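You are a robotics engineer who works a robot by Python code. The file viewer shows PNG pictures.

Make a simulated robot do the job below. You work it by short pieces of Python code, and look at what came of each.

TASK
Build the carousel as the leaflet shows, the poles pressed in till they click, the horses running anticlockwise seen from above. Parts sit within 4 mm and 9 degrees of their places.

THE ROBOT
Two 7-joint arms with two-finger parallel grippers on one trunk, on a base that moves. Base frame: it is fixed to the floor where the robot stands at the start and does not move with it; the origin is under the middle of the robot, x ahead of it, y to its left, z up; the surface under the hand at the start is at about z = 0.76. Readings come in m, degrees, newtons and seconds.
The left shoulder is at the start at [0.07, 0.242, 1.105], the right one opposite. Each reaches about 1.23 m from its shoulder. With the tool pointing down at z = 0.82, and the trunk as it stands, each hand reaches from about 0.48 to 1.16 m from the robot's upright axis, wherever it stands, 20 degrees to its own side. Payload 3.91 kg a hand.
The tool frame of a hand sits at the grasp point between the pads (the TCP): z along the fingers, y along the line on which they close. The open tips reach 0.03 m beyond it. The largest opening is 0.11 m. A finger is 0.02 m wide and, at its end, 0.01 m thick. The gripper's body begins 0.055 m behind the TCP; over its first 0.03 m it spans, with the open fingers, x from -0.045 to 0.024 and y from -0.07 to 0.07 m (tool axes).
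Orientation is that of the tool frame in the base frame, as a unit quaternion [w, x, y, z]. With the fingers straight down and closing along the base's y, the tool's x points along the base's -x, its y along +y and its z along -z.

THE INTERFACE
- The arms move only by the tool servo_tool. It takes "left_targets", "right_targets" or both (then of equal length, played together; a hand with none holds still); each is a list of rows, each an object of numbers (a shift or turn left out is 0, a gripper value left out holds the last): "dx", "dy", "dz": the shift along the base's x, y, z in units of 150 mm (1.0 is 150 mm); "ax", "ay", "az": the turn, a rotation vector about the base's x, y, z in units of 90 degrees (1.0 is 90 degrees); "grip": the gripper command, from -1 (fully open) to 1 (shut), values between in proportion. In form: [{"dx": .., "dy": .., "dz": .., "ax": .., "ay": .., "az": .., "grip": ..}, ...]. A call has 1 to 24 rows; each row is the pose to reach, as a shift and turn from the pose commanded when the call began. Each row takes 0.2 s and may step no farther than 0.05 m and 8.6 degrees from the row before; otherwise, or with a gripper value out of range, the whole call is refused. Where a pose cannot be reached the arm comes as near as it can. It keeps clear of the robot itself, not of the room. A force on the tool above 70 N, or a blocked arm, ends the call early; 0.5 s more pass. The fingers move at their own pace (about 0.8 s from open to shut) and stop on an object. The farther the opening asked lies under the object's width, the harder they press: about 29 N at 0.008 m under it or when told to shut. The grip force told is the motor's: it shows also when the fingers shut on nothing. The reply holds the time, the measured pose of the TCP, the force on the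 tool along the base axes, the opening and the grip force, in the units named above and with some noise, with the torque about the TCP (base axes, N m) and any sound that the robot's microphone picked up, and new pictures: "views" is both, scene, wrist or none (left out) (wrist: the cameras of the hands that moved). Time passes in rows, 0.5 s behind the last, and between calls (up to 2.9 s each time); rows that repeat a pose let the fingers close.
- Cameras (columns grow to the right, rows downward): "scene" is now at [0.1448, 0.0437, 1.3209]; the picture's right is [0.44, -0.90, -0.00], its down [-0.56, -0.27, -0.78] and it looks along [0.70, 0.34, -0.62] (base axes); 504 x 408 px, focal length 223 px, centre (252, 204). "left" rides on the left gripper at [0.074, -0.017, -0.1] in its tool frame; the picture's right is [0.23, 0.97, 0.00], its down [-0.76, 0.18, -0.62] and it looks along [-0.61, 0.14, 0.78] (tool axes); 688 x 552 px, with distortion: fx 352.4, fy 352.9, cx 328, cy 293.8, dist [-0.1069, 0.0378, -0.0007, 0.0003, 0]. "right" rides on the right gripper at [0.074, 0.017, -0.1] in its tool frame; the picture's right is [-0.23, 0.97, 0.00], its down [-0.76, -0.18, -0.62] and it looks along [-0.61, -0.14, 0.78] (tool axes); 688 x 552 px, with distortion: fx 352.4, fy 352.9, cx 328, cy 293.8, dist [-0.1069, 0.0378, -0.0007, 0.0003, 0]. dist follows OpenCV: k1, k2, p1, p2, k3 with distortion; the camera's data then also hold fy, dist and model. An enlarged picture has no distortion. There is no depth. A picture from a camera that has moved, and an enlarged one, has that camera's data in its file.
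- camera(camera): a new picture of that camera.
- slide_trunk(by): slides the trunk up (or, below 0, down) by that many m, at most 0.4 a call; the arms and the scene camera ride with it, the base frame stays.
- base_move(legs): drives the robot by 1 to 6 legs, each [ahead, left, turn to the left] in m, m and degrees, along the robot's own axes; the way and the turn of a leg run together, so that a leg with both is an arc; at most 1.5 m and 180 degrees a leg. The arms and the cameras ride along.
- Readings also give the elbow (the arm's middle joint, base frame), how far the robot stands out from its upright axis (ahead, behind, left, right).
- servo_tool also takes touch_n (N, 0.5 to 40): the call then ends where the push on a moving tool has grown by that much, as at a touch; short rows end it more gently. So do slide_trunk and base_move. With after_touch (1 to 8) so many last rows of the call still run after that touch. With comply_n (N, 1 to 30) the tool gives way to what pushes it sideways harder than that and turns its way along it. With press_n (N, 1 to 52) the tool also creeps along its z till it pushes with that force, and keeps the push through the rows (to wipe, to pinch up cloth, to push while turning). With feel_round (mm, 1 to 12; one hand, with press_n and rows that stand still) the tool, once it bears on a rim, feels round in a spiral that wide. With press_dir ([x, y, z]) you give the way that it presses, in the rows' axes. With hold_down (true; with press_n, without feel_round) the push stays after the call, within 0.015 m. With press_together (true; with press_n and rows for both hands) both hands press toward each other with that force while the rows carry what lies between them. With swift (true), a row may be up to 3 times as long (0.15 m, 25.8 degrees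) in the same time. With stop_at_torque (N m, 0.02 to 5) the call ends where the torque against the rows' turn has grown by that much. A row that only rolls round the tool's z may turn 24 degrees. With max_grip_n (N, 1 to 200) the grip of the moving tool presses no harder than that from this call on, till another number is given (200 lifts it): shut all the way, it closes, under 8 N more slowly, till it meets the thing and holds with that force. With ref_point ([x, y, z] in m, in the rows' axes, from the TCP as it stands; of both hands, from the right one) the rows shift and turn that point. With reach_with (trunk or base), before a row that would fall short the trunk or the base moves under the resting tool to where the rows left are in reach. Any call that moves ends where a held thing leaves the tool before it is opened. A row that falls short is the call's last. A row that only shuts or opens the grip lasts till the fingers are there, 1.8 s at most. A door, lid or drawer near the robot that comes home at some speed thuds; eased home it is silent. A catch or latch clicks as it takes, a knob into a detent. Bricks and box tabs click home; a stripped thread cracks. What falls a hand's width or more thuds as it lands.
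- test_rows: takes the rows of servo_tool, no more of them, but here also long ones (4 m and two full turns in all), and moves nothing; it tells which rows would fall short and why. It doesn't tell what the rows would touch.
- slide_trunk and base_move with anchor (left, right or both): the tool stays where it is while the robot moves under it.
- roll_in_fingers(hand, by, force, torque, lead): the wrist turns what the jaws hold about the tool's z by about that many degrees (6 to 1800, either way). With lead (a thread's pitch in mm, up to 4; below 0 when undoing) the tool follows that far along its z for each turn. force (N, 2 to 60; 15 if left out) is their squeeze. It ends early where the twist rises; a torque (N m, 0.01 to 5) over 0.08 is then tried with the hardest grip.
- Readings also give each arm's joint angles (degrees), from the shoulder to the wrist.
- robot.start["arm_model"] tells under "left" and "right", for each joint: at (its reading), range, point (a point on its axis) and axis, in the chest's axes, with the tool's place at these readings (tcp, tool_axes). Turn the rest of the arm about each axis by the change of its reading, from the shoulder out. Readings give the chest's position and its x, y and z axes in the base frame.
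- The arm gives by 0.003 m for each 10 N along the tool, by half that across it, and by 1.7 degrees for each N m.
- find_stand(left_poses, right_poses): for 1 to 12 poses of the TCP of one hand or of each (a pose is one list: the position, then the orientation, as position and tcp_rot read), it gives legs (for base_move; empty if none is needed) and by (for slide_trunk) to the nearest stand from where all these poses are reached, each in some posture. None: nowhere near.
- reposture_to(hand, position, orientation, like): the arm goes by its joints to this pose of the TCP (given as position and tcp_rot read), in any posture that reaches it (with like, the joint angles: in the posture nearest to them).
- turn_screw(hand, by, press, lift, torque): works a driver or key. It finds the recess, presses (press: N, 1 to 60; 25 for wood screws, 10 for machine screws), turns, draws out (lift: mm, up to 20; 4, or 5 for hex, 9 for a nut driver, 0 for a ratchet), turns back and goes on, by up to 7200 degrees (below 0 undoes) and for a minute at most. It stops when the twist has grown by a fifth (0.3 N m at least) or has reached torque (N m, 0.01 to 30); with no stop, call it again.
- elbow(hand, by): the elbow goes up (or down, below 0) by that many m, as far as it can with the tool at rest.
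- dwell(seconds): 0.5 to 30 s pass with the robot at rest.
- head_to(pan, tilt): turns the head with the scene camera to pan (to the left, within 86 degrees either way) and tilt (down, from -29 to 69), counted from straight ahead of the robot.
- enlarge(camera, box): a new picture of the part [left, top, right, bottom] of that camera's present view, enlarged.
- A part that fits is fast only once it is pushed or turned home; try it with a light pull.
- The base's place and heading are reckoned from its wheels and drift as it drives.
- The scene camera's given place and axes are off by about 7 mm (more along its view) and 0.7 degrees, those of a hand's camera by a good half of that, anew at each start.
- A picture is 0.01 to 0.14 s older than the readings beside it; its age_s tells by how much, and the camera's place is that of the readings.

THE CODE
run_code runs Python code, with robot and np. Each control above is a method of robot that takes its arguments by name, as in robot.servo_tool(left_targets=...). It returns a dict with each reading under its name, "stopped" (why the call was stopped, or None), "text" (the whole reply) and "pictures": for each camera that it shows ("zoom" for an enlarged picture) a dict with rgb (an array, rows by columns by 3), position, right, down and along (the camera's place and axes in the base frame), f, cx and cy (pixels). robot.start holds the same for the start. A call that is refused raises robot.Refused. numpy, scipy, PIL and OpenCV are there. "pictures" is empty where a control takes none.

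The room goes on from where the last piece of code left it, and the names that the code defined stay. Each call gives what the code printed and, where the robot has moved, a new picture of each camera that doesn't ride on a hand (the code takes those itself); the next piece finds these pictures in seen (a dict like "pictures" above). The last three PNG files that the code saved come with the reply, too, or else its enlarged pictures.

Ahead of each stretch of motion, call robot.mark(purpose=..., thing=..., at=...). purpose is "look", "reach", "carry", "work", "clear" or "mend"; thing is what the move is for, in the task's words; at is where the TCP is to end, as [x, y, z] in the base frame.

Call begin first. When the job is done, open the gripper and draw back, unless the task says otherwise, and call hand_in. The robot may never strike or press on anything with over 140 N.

Request:
begin()

```text
The code runs in /workdir/runs/start0.
clock: 0.0
left_position: [0.6434, 0.5927, 1.0751]
left_tcp_rot: [-0.001, 0.0, 1.0, -0.001]
left_contact_force: [0.7, 0.5, 0.8]
left_moment: [0.04, 0.0, 0.01]
left_width: 0.1101
left_grasp_force: 0.1
left_joint angles: [60.9, 76.5, -37.0, 106.7, 90.3, -115.0, 27.1]
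left_elbow: [0.2137, 0.7632, 1.0575]
right_position: [0.7701, -0.1851, 1.0983]
right_tcp_rot: [-0.001, 0.0, 1.0, -0.001]
right_contact_force: [0.3, -0.2, -0.3]
right_moment: [-0.02, 0.01, 0.01]
right_width: 0.1101
right_grasp_force: 0.0
right_joint angles: [84.3, 39.6, -61.1, 101.4, -89.8, 115.3, -119.4]
right_elbow: [0.5062, -0.5621, 1.0796]
trunk travel left (down, up): [-0.55, 0.39]
robot x, y, heading: [0.0048, 0.0039, 0.1]
stands out: [0.834, 0.27, 0.854, 0.656]
chest position: [0.008, 0.0032, 1.1047]
chest axes: [[1.0, 0.0, -0.0087], [0.0, 1.0, -0.0024], [0.0087, 0.0024, 1.0]]
head pan, tilt: [26.0, 38.1]
at 0 s; pictures: scene
```

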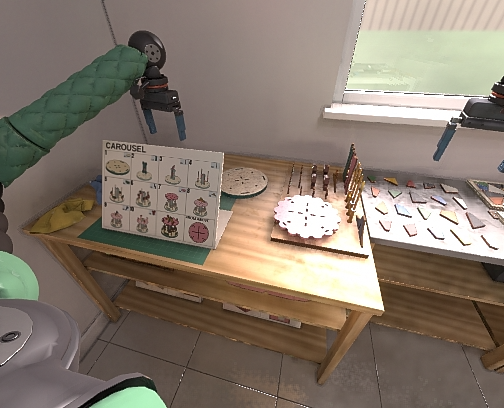

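```python
from PIL import Image
import cv2
print(robot.start.keys())
def save(p,name):
    Image.fromarray(p['rgb'].astype(np.uint8)).save(name)
r=robot.enlarge(camera='scene',box=[95,135,230,255]); save(r['pictures']['zoom'],'a.png'); print(r['text'])
r=robot.enlarge(camera='scene',box=[210,135,380,265]); save(r['pictures']['zoom'],'b.png'); print(r['text'])
print({k:v for k,v in r['pictures']['zoom'].items() if k!='rgb'}, r['pictures']['zoom']['rgb'].shape)
```

```text
dict_keys(['stopped', 'text', 'clock', 'left_position', 'left_tcp_rot', 'left_contact_force', 'left_moment', 'left_width', 'left_grasp_force', 'left_joint angles', 'left_elbow', 'right_position', 'right_tcp_rot', 'right_contact_force', 'right_moment', 'right_width', 'right_grasp_force', 'right_joint angles', 'right_elbow', 'trunk travel left (down, up)', 'robot x, y, heading', 'stands out', 'chest position', 'chest axes', 'head pan, tilt', 'pictures', 'arm_model'])
3.40 times; it has an f, cx and cy of its own
2.96 times; it has an f, cx and cy of its own
{'position': array([0.1448, 0.0437, 1.3209]), 'right': array([ 0.4377, -0.8991, -0.0017]), 'down': array([-0.5617, -0.272 , -0.7813]), 'along': array([ 0.7021,  0.3429, -0.6241]), 'f': 660.5, 'cx': 124.5, 'cy': 215.9, 'age_s': 0.043} (408, 504, 3)
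at 0 s; pictures: a.png, b.png
```

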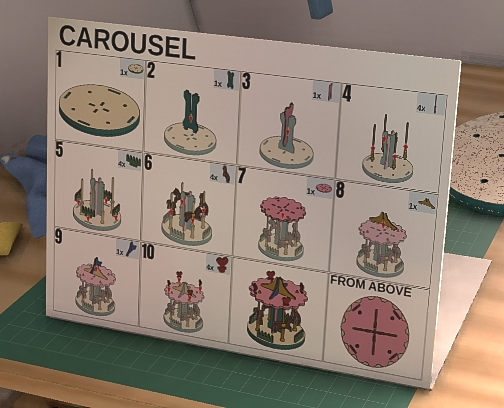

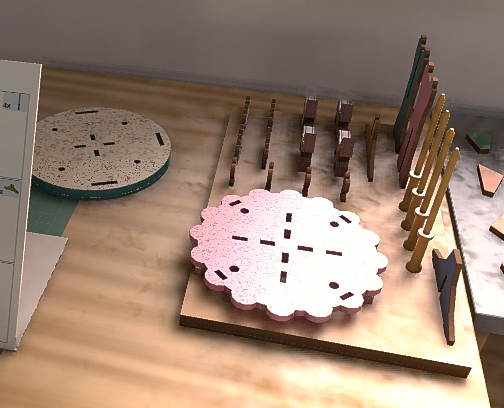

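```python
def zoom(cam,box,name=None,scale=2):
    r=robot.enlarge(camera=cam,box=[int(b) for b in box]); p=r['pictures']['zoom']
    if name:
        im=Image.fromarray(p['rgb'].astype(np.uint8)); im=im.resize((int(im.width*scale),int(im.height*scale)),Image.LANCZOS); im.save(name)
    return p
zoom('scene',[100,145,166,200],'a.png')
zoom('scene',[158,150,224,205],'b.png')
zoom('scene',[100,180,166,238],'c.png')
```

```text
at 0 s; pictures: a.png, b.png, c.png
```

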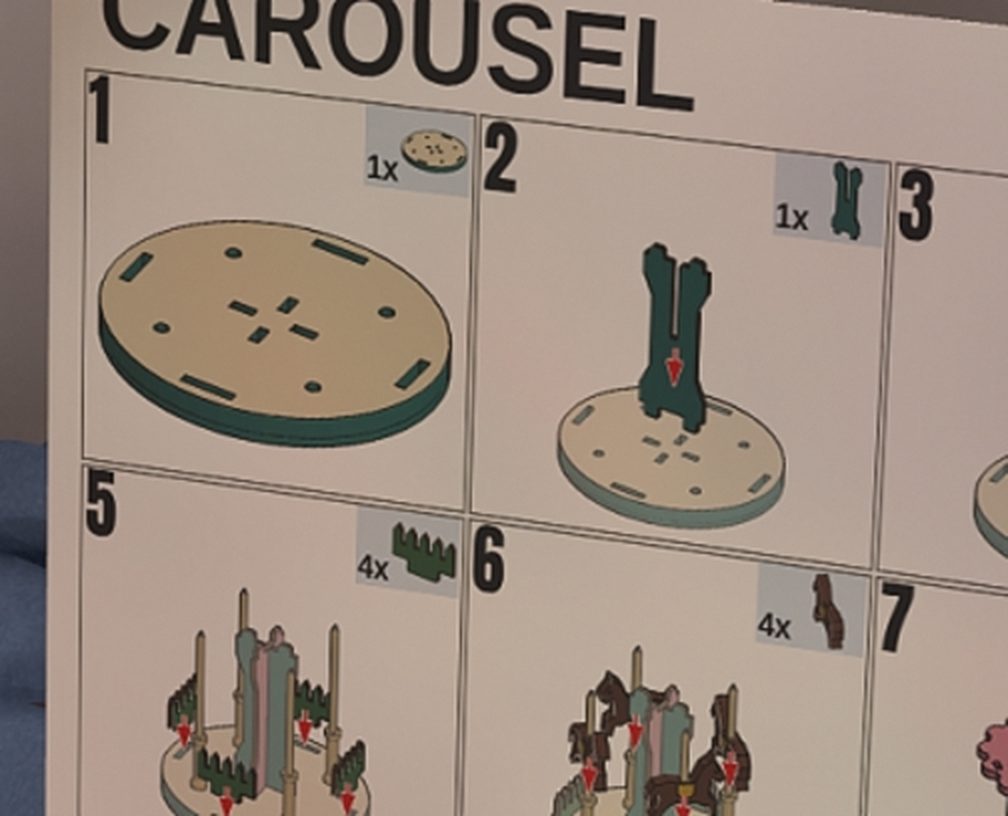

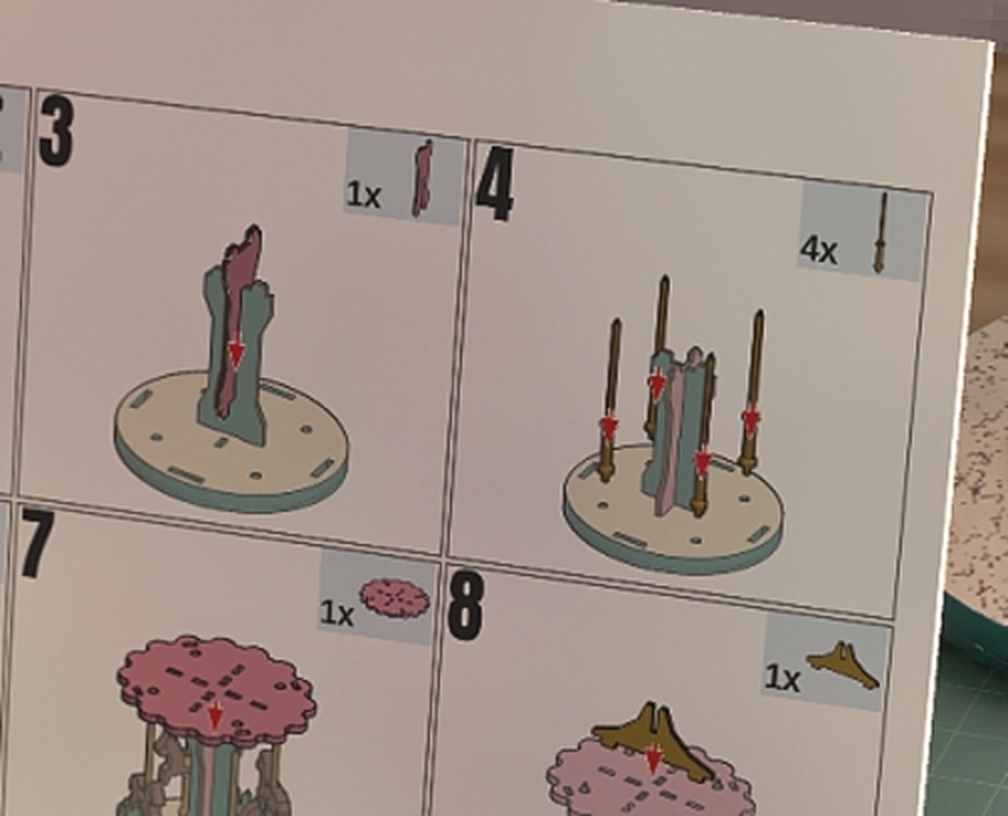

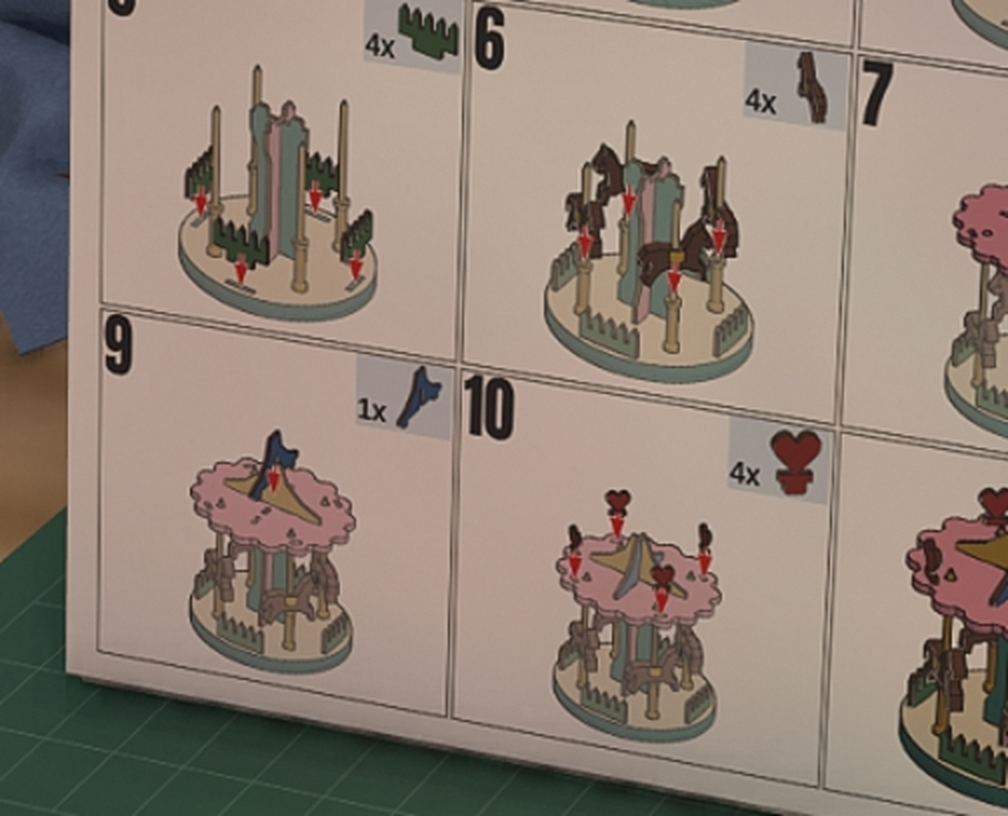

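```python
zoom('scene',[155,185,225,250],'a.png')
r=robot.camera(camera='left'); save(r['pictures']['left'],'b.png'); L0=r['pictures']['left']
r=robot.camera(camera='right'); save(r['pictures']['right'],'c.png'); R0=r['pictures']['right']
print({k:v for k,v in L0.items() if k!='rgb'})
print({k:v for k,v in R0.items() if k!='rgb'})
```

```text
{'position': array([0.5686, 0.5749, 1.1748]), 'right': array([-2.256e-01,  9.742e-01, -3.000e-04]), 'down': array([0.7631, 0.177 , 0.6215]), 'along': array([ 0.6056,  0.14  , -0.7834]), 'f': 352.4, 'cx': 328.0, 'cy': 293.8, 'fy': 352.9, 'dist': array([-0.1069,  0.0378, -0.0007,  0.0003,  0.    ]), 'model': 'radial', 'age_s': 0.036}
{'position': array([ 0.6975, -0.1678,  1.199 ]), 'right': array([ 2.281e-01,  9.737e-01, -8.000e-04]), 'down': array([ 0.7624, -0.1782,  0.6221]), 'along': array([ 0.6055, -0.1425, -0.7829]), 'f': 352.4, 'cx': 328.0, 'cy': 293.8, 'fy': 352.9, 'dist': array([-0.1069,  0.0378, -0.0007,  0.0003,  0.    ]), 'model': 'radial', 'age_s': 0.034}
at 0 s; pictures: a.png, b.png, c.png
```

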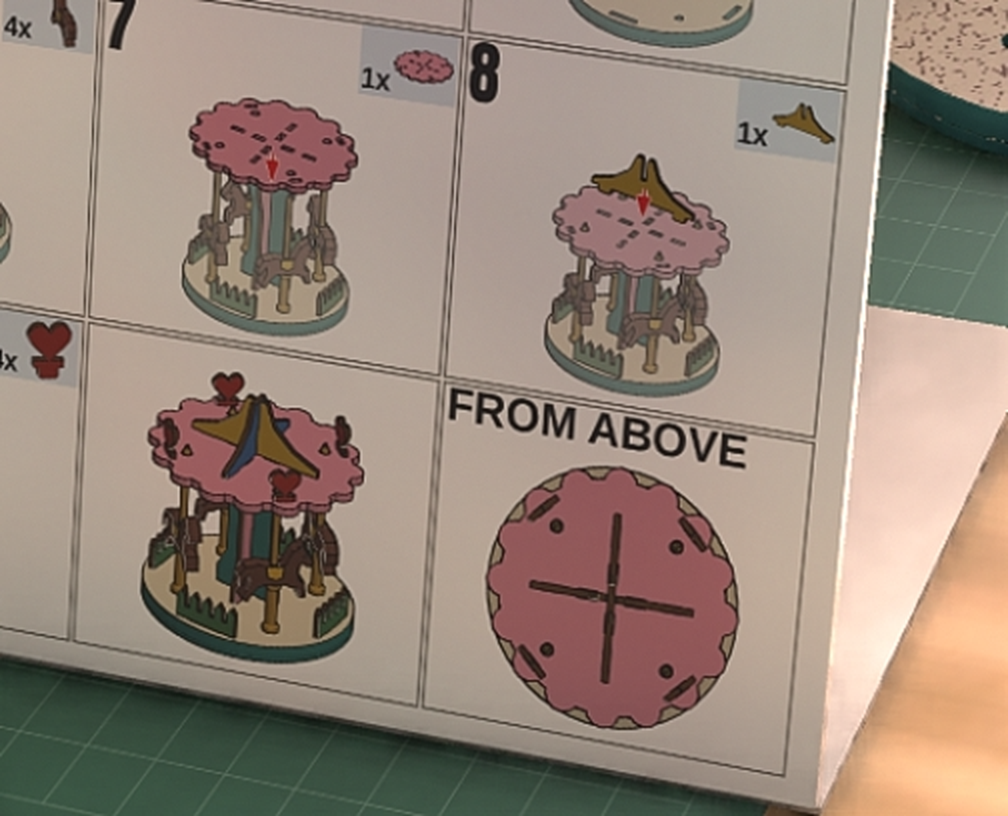

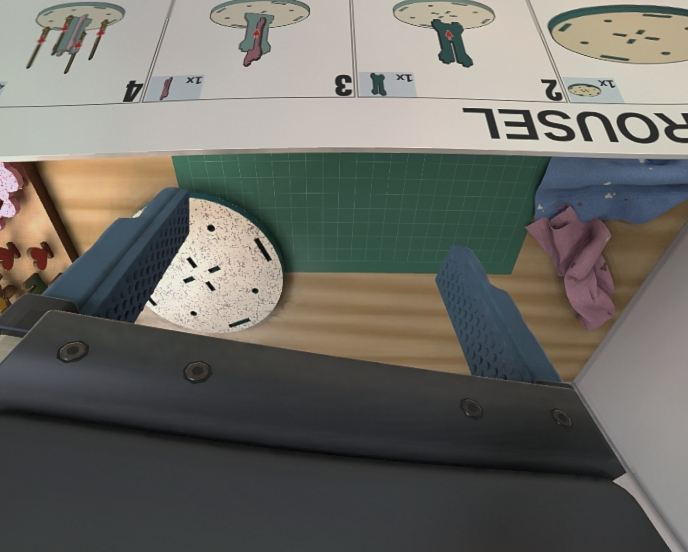

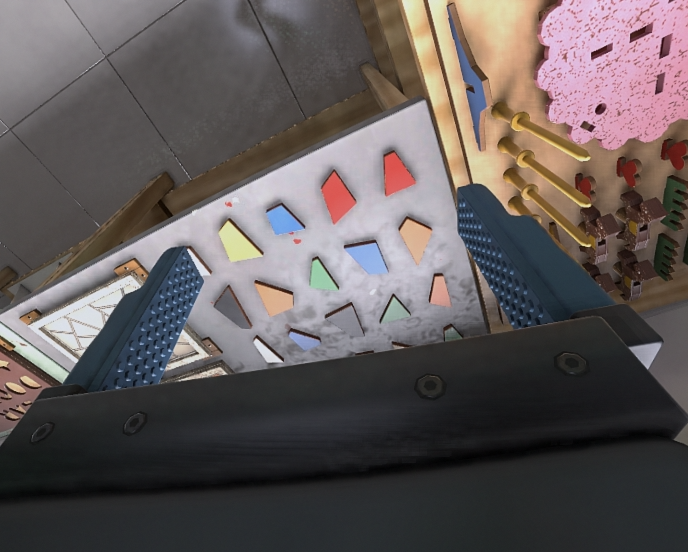

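```python
Z1=zoom('scene',[275,140,370,215],'a.png')
Z2=zoom('scene',[265,185,375,262],'b.png')
Z3=zoom('scene',[210,155,285,210],'c.png')
```

```text
at 0 s; pictures: a.png, b.png, c.png
```

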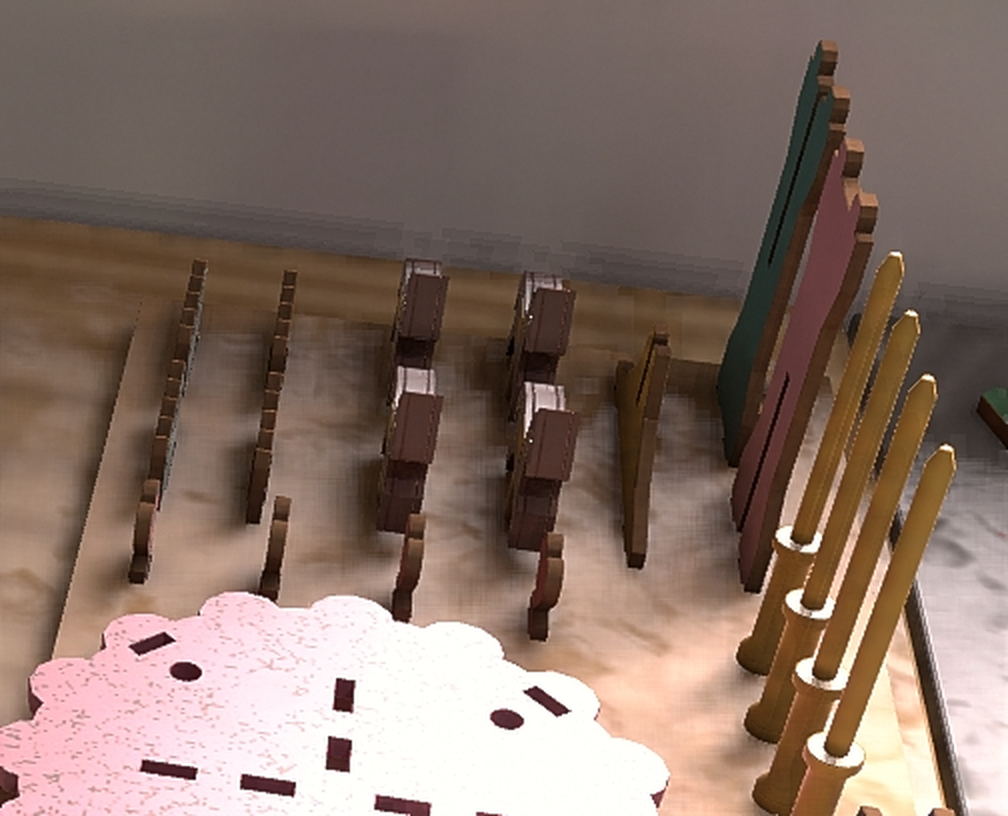

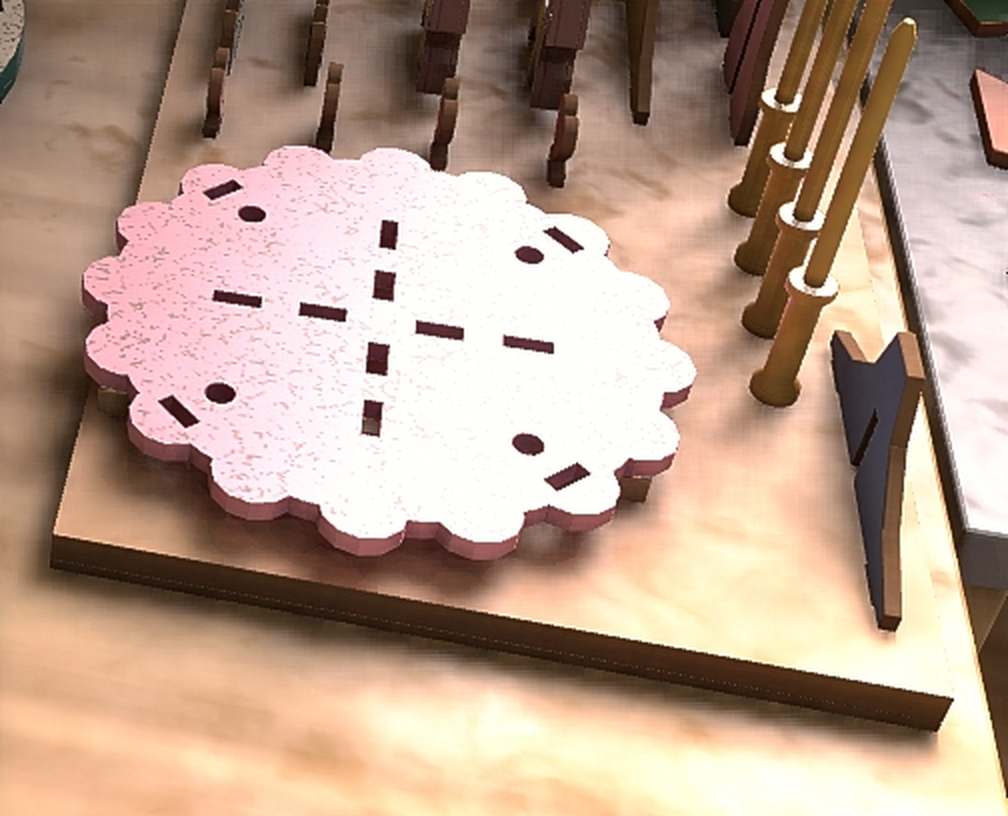

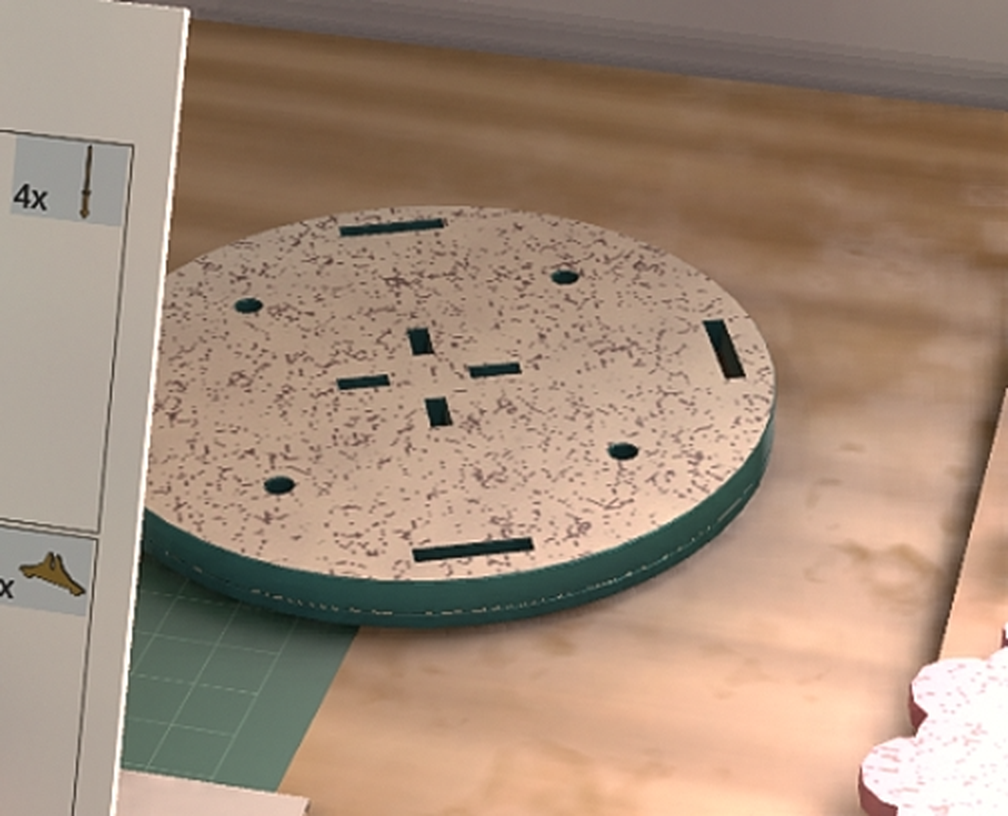

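```python
ZL=zoom('left',[110,175,310,345],'a.png',1.5)
ZR1=zoom('right',[430,0,688,200],'b.png',1.5)
ZR2=zoom('right',[490,130,688,320],'c.png',1.5)
print(robot.start['arm_model'])
```

```text
{'left': {'at': [60.87, 76.53, -37.02, 106.69, 90.32, -114.99, 27.1], 'range': [[-66.0, 170.0], [-23.0, 147.0], [-147.0, 147.0], [2.0, 144.0], [-164.0, 164.0], [-115.0, 115.0], [-172.0, 172.0]], 'point': [[0.0604, 0.1533, 0.0016], [0.0604, 0.2399, 0.0018], [0.0936, 0.3977, -0.0159], [0.2042, 0.7607, -0.0417], [0.3489, 0.7276, 0.0281], [0.6205, 0.5868, 0.1753], [0.6213, 0.5871, 0.1203]], 'axis': [[0.0, -1.0, -0.0024], [0.4793, -0.0021, 0.8777], [-0.2044, -0.9728, 0.1093], [0.393, -0.1838, -0.901], [-0.8001, 0.4146, -0.4335], [-0.4554, -0.8902, -0.0108], [-0.0158, -0.004, 0.9999]], 'slides': [False, False, False, False, False, False, False], 'tcp': [0.6235, 0.5876, -0.0147], 'tool_axes': [[-0.9999, 0.0, -0.0158], [-0.0001, 1.0, 0.004], [0.0158, 0.004, -0.9999]]}, 'right': {'at': [84.32, 39.62, -61.14, 101.42, -89.81, 115.3, -119.37], 'range': [[-66.0, 170.0], [-23.0, 147.0], [-147.0, 147.0], [2.0, 144.0], [-164.0, 164.0], [-115.0, 115.0], [-172.0, 172.0]], 'point': [[0.0604, -0.1585, 0.0009], [0.0604, -0.2451, 0.0007], [0.1849, -0.3486, -0.0109], [0.4975, -0.5649, -0.0218], [0.5995, -0.4575, 0.0487], [0.7476, -0.1906, 0.1971], [0.7485, -0.1904, 0.1421]], 'axis': [[0.0, -1.0, -0.0024], [-0.0904, 0.0024, -0.9959], [0.7671, -0.6376, -0.0712], [-0.2273, -0.3739, 0.8992], [0.4362, 0.7865, 0.4373], [-0.8714, 0.4904, -0.0127], [0.0164, 0.0033, -0.9999]], 'slides': [False, False, False, False, False, False, False], 'tcp': [0.7507, -0.1899, 0.0071], 'tool_axes': [[-0.9999, 0.0, -0.0164], [-0.0001, 1.0, 0.0033], [0.0164, 0.0033, -0.9999]]}}
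at 0 s; pictures: a.png, b.png, c.png
```

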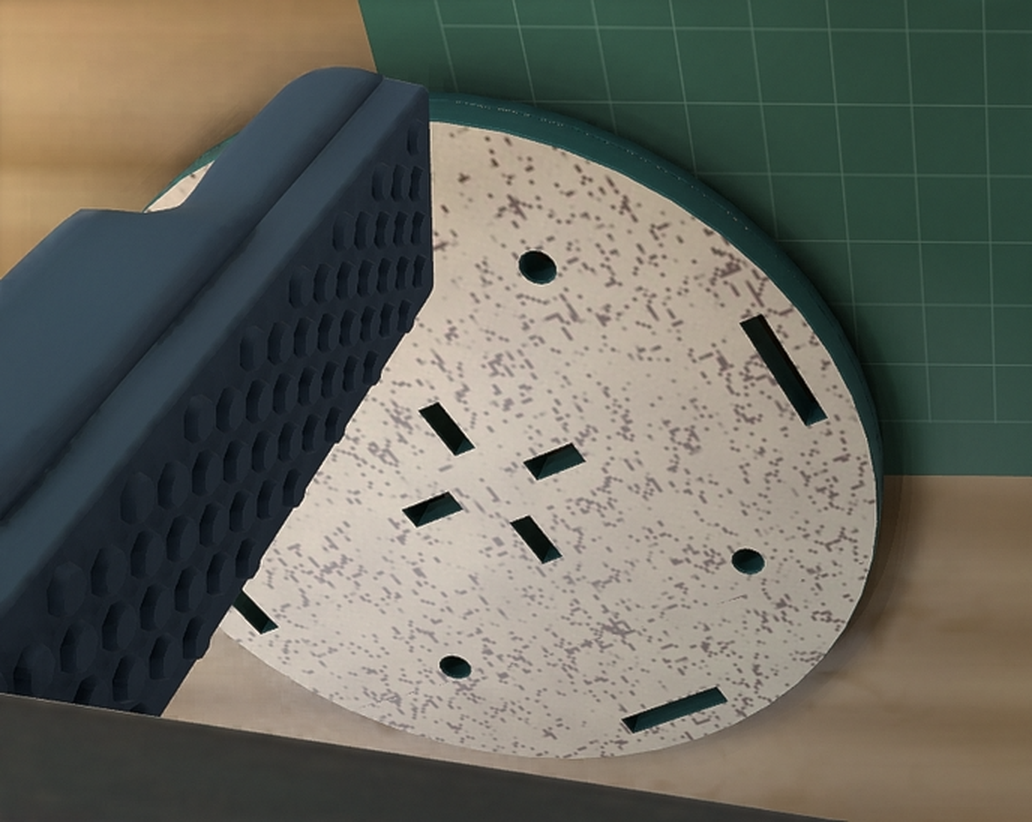

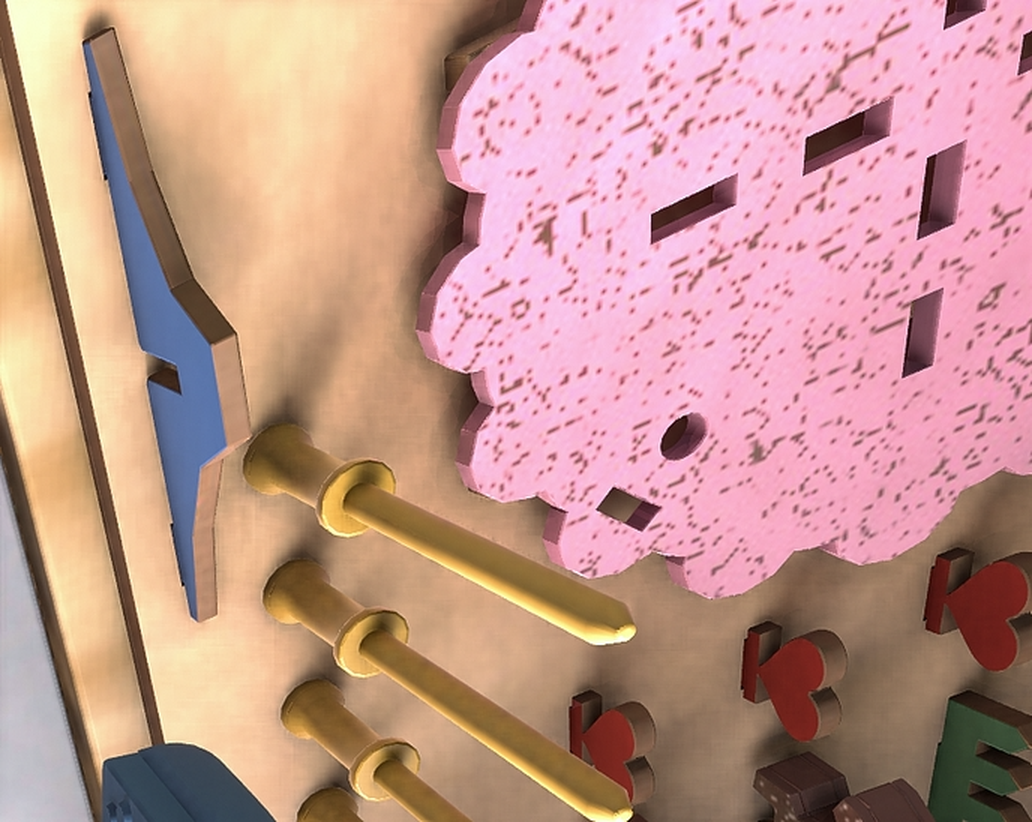

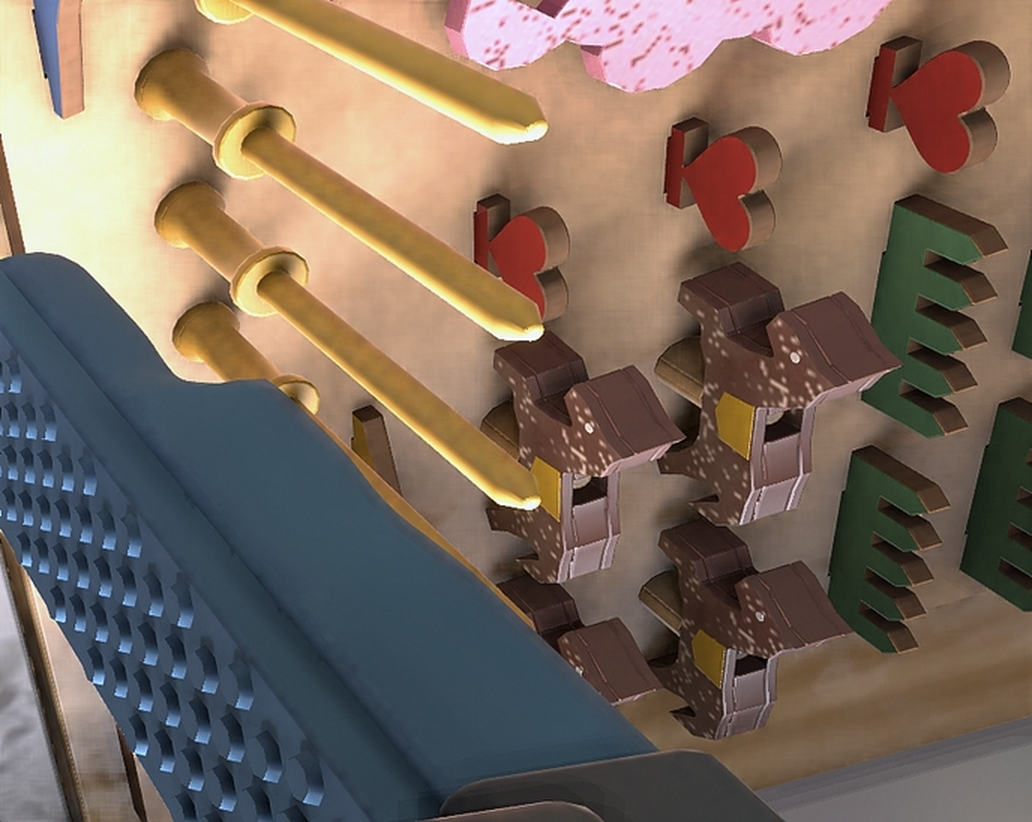

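```python
from scipy.spatial.transform import Rotation as Rot
from scipy.optimize import least_squares
np.set_printoptions(precision=4,suppress=True,linewidth=150)
def ray(p,u,v,s=1):
    u=u/s; v=v/s
    if 'dist' in p:
        K=np.array([[p['f'],0,p['cx']],[0,p.get('fy',p['f']),p['cy']],[0,0,1]])
        x,y=cv2.undistortPoints(np.array([[[u,v]]],float),K,np.array(p['dist']))[0,0]
    else:
        x=(u-p['cx'])/p['f']; y=(v-p['cy'])/p.get('fy',p['f'])
    d=x*np.array(p['right'])+y*np.array(p['down'])+np.array(p['along'])
    return np.array(p['position']),d/np.linalg.norm(d)
def onz(p,u,v,z,s=1):
    o,d=ray(p,u,v,s); return o+d*(z-o[2])/d[2]
def tri(*rays):
    A=np.zeros((3,3)); b=np.zeros(3)
    for o,d in rays:
        M=np.eye(3)-np.outer(d,d); A+=M; b+=M@o
    X=np.linalg.solve(A,b)
    e=[np.linalg.norm(np.cross(X-o,d)) for o,d in rays]
    return X,np.round(e,4)
# base holes
for a,b in [((279,485),(537,266)),((248,305),(747,561)),((565,276),(455,666))]:
    print('hole',tri(ray(Z3,*a,2),ray(ZL,*b,1.5)))
print('hole4',onz(Z3,623,451,0.78,2))
# roof hole
print('roofhole',tri(ray(Z2,529,254,2),ray(ZR1,683,435,1.5)))
print('roofslot',tri(ray(Z2,528,344,2),ray(ZR1,694,208,1.5)))
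print('roofslot',tri(ray(Z2,439,329,2),ray(ZR1,848,135,1.5)))
print('poletip',tri(ray(Z1,946,450,2),ray(ZR2,540,130,1.5)))
print('poletip',tri(ray(Z1,928,378,2),ray(ZR2,537,332,1.5)))
print('poletip',tri(ray(Z1,911,314,2),ray(ZR2,535,502,1.5)))
print('collar',tri(ray(Z2,813,286,2),ray(ZR1,357,497,1.5)))
print('tray corners',onz(Z2,52,533,0.78,2),onz(Z2,952,697,0.78,2),onz(Z1,140,300,0.78,2))
S0=robot.start['pictures']['scene']
for uv in [(24,231),(384,313),(367,172),(200,160)]: print('table',onz(S0,*uv,0.76))
for uv in [(101,229),(212,250),(234,214)]: print('leaflet',onz(S0,*uv,0.76))
```

```text
hole (array([0.8114, 0.4739, 0.7748]), array([0.0042, 0.0042]))
hole (array([0.903 , 0.54  , 0.7735]), array([0.0047, 0.0047]))
hole (array([0.9713, 0.4497, 0.7715]), array([0.0047, 0.0047]))
hole4 [0.8759 0.3795 0.78  ]
roofhole (array([0.8204, 0.0901, 0.8109]), array([0.0038, 0.0038]))
roofslot (array([0.7679, 0.0795, 0.81  ]), array([0.0042, 0.0042]))
roofslot (array([0.7611, 0.1112, 0.8103]), array([0.0038, 0.0038]))
poletip (array([ 0.8058, -0.009 ,  0.9559]), array([0.004, 0.004]))
poletip (array([ 0.8431, -0.0011,  0.957 ]), array([0.0036, 0.0036]))
poletip (array([0.8803, 0.0068, 0.9576]), array([0.0035, 0.0035]))
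collar (array([ 0.806 , -0.0085,  0.8424]), array([0.0049, 0.0049]))
tray corners [0.6235 0.2096 0.78  ] [ 0.6851 -0.0849  0.78  ] [1.0893 0.3073 0.78  ]
table [0.2904 1.0059 0.76  ]
table [ 0.5271 -0.1361  0.76  ]
table [ 1.2482 -0.0461  0.76  ]
table [0.9942 0.7684 0.76  ]
leaflet [0.4151 0.7712 0.76  ]
leaflet [0.5074 0.3639 0.76  ]
leaflet [0.6908 0.387  0.76  ]
at 0 s; pictures: none, as the robot has not moved
```

```python
G1=zoom('scene',[100,25,220,150],'a.png')
G2=zoom('scene',[410,70,504,170],'b.png')
G3=zoom('scene',[110,70,200,145],'c.png')
```

```text
at 0 s; pictures: a.png, b.png, c.png
```

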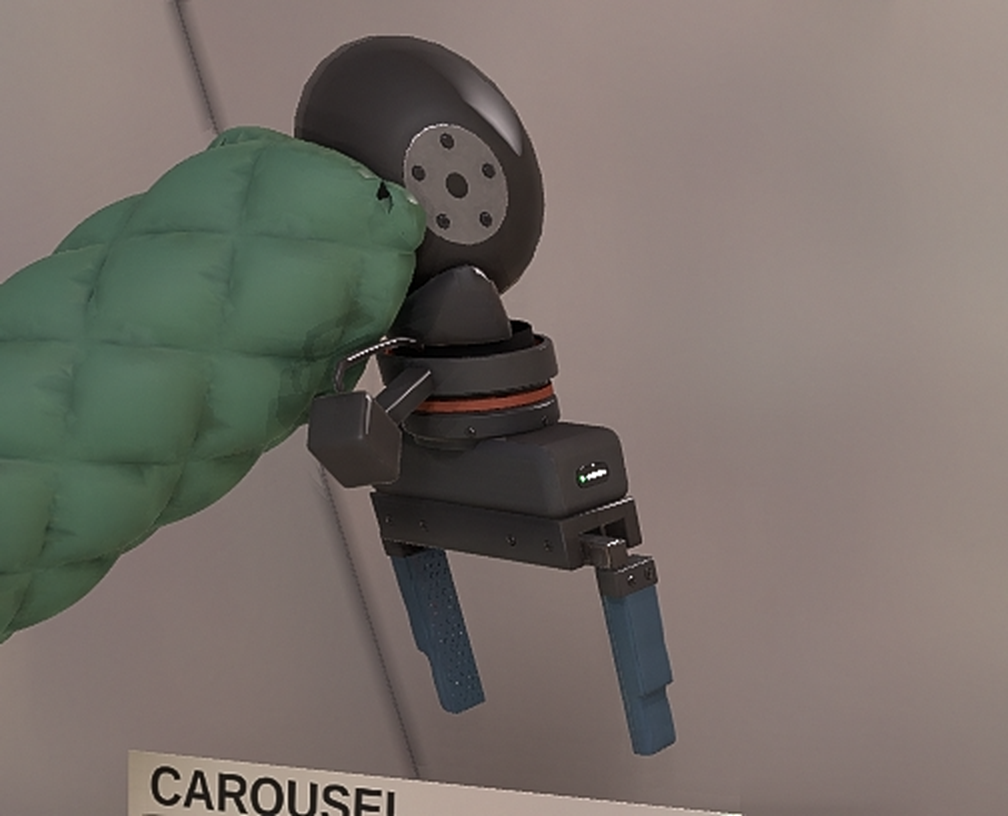

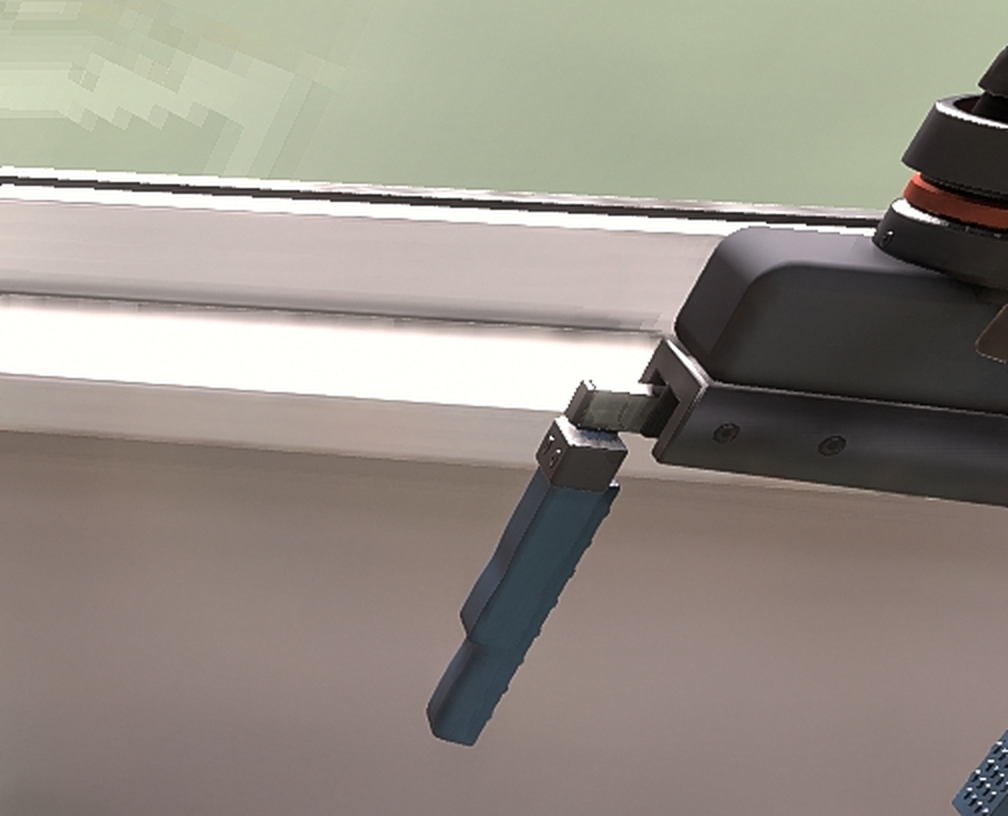

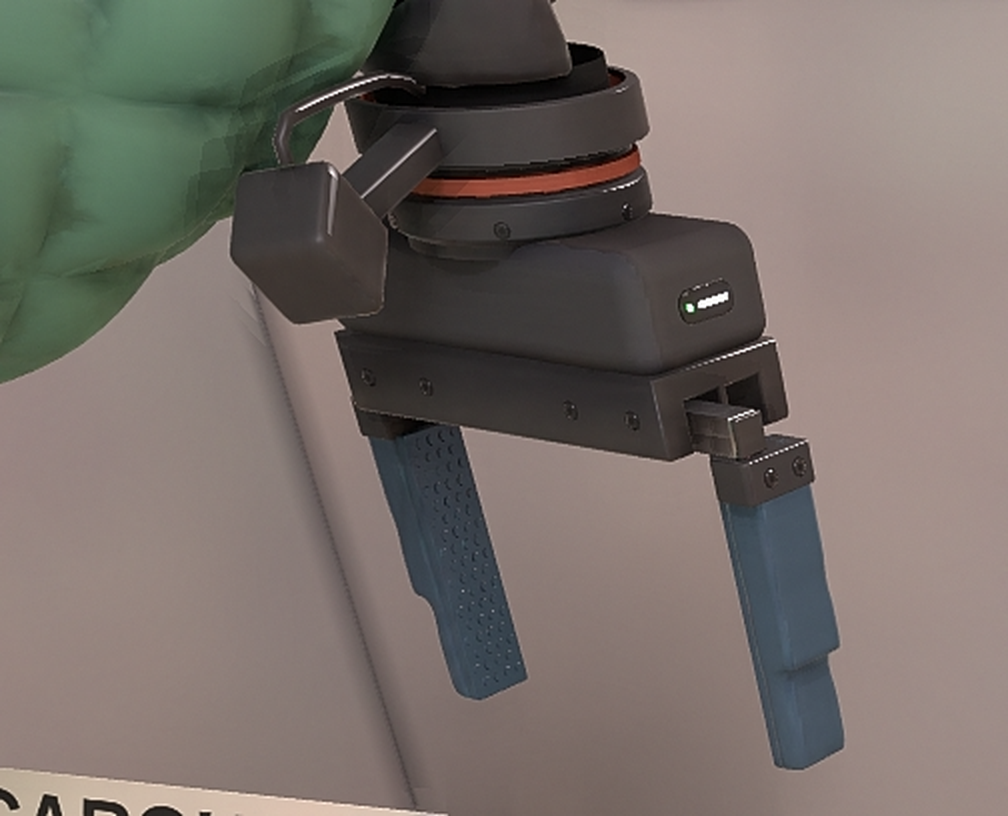

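```python
th=np.radians(12); U=np.array([np.cos(th),np.sin(th),0]); V=np.array([-np.sin(th),np.cos(th),0])
def T(X): X=np.array(X); return np.array([X@U,X@V,X[2]])
def q2R(q): return Rot.from_quat([q[1],q[2],q[3],q[0]]).as_matrix()
def R2q(R): q=Rot.from_matrix(R).as_quat(); return np.array([q[3],q[0],q[1],q[2]])
st=robot.start
for nm,P,h,pts in [('L',L0,'left',[(50,311),(573,383),(625,475)]),('R',R0,'right',[(600,317),(40,392),(688,432)])]:
    Rt=q2R(st[h+'_tcp_rot']); t=np.array(st[h+'_position'])
    for uv in pts:
        o,d=ray(P,*uv); o=Rt.T@(o-t); d=Rt.T@d
        print(nm,uv,[o+d*(x-o[0])/d[0] for x in (0.021,0.024)])
print('left wall/table edge',T(onz(L0,575,390,0.76)),T(onz(L0,688,228,0.76)))
print('leaflet top',tri(ray(S0,103,140),ray(S0,103,140)) if 0 else '')
A=zoom('scene',[95,135,230,255])
for uv in [(49,17),(461,61)]:
    o,d=ray(A,*uv)
    print([T(o+d*(z-o[2])/d[2]) for z in (1.0,1.03,1.06)])
for uv in [(100,160),(340,152),(600,158)]:
    o,d=ray(L0,*uv)
    print('L',[T(o+d*(z-o[2])/d[2]) for z in (1.0,1.03,1.06)])
for uv in [(47,316),(430,388),(492,260)]: print('leaf foot',T(onz(A,*uv,0.762)))
F=zoom('scene',[0,230,220,408],'a.png')
W=zoom('scene',[200,80,504,330],'b.png')
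```

```text
L (50, 311) [array([ 0.021 , -0.0609, -0.051 ]), array([ 0.024 , -0.0585, -0.0537])]
L (573, 383) [array([ 0.021 ,  0.0575, -0.0481]), array([ 0.024 ,  0.0533, -0.0509])]
L (625, 475) [array([ 0.021 ,  0.0556, -0.071 ]), array([ 0.024 ,  0.0515, -0.0726])]
R (600, 317) [array([ 0.021 ,  0.0563, -0.0555]), array([ 0.024 ,  0.0541, -0.0581])]
R (40, 392) [array([ 0.021 , -0.0682, -0.0518]), array([ 0.024 , -0.0633, -0.0546])]
R (688, 432) [array([ 0.021 ,  0.0547, -0.078 ]), array([ 0.024 ,  0.0525, -0.0793])]
left wall/table edge [1.2477 0.9617 0.76  ] [0.8787 0.9512 0.76  ]
leaflet top 
[array([0.7712, 0.723 , 1.    ]), array([0.7132, 0.6566, 1.03  ]), array([0.6552, 0.5902, 1.06  ])]
[array([0.7759, 0.2621, 1.    ]), array([0.7174, 0.2387, 1.03  ]), array([0.659 , 0.2154, 1.06  ])]
L [array([0.7301, 0.3293, 1.    ]), array([0.7208, 0.349 , 1.03  ]), array([0.7114, 0.3687, 1.06  ])]
L [array([0.7264, 0.4508, 1.    ]), array([0.7177, 0.4497, 1.03  ]), array([0.709 , 0.4485, 1.06  ])]
L [array([0.7238, 0.5835, 1.    ]), array([0.7155, 0.5596, 1.03  ]), array([0.7073, 0.5356, 1.06  ])]
leaf foot [0.5704 0.6656 0.762 ]
leaf foot [0.576  0.2421 0.762 ]
leaf foot [0.7673 0.242  0.762 ]
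at 0 s; pictures: a.png, b.png
```

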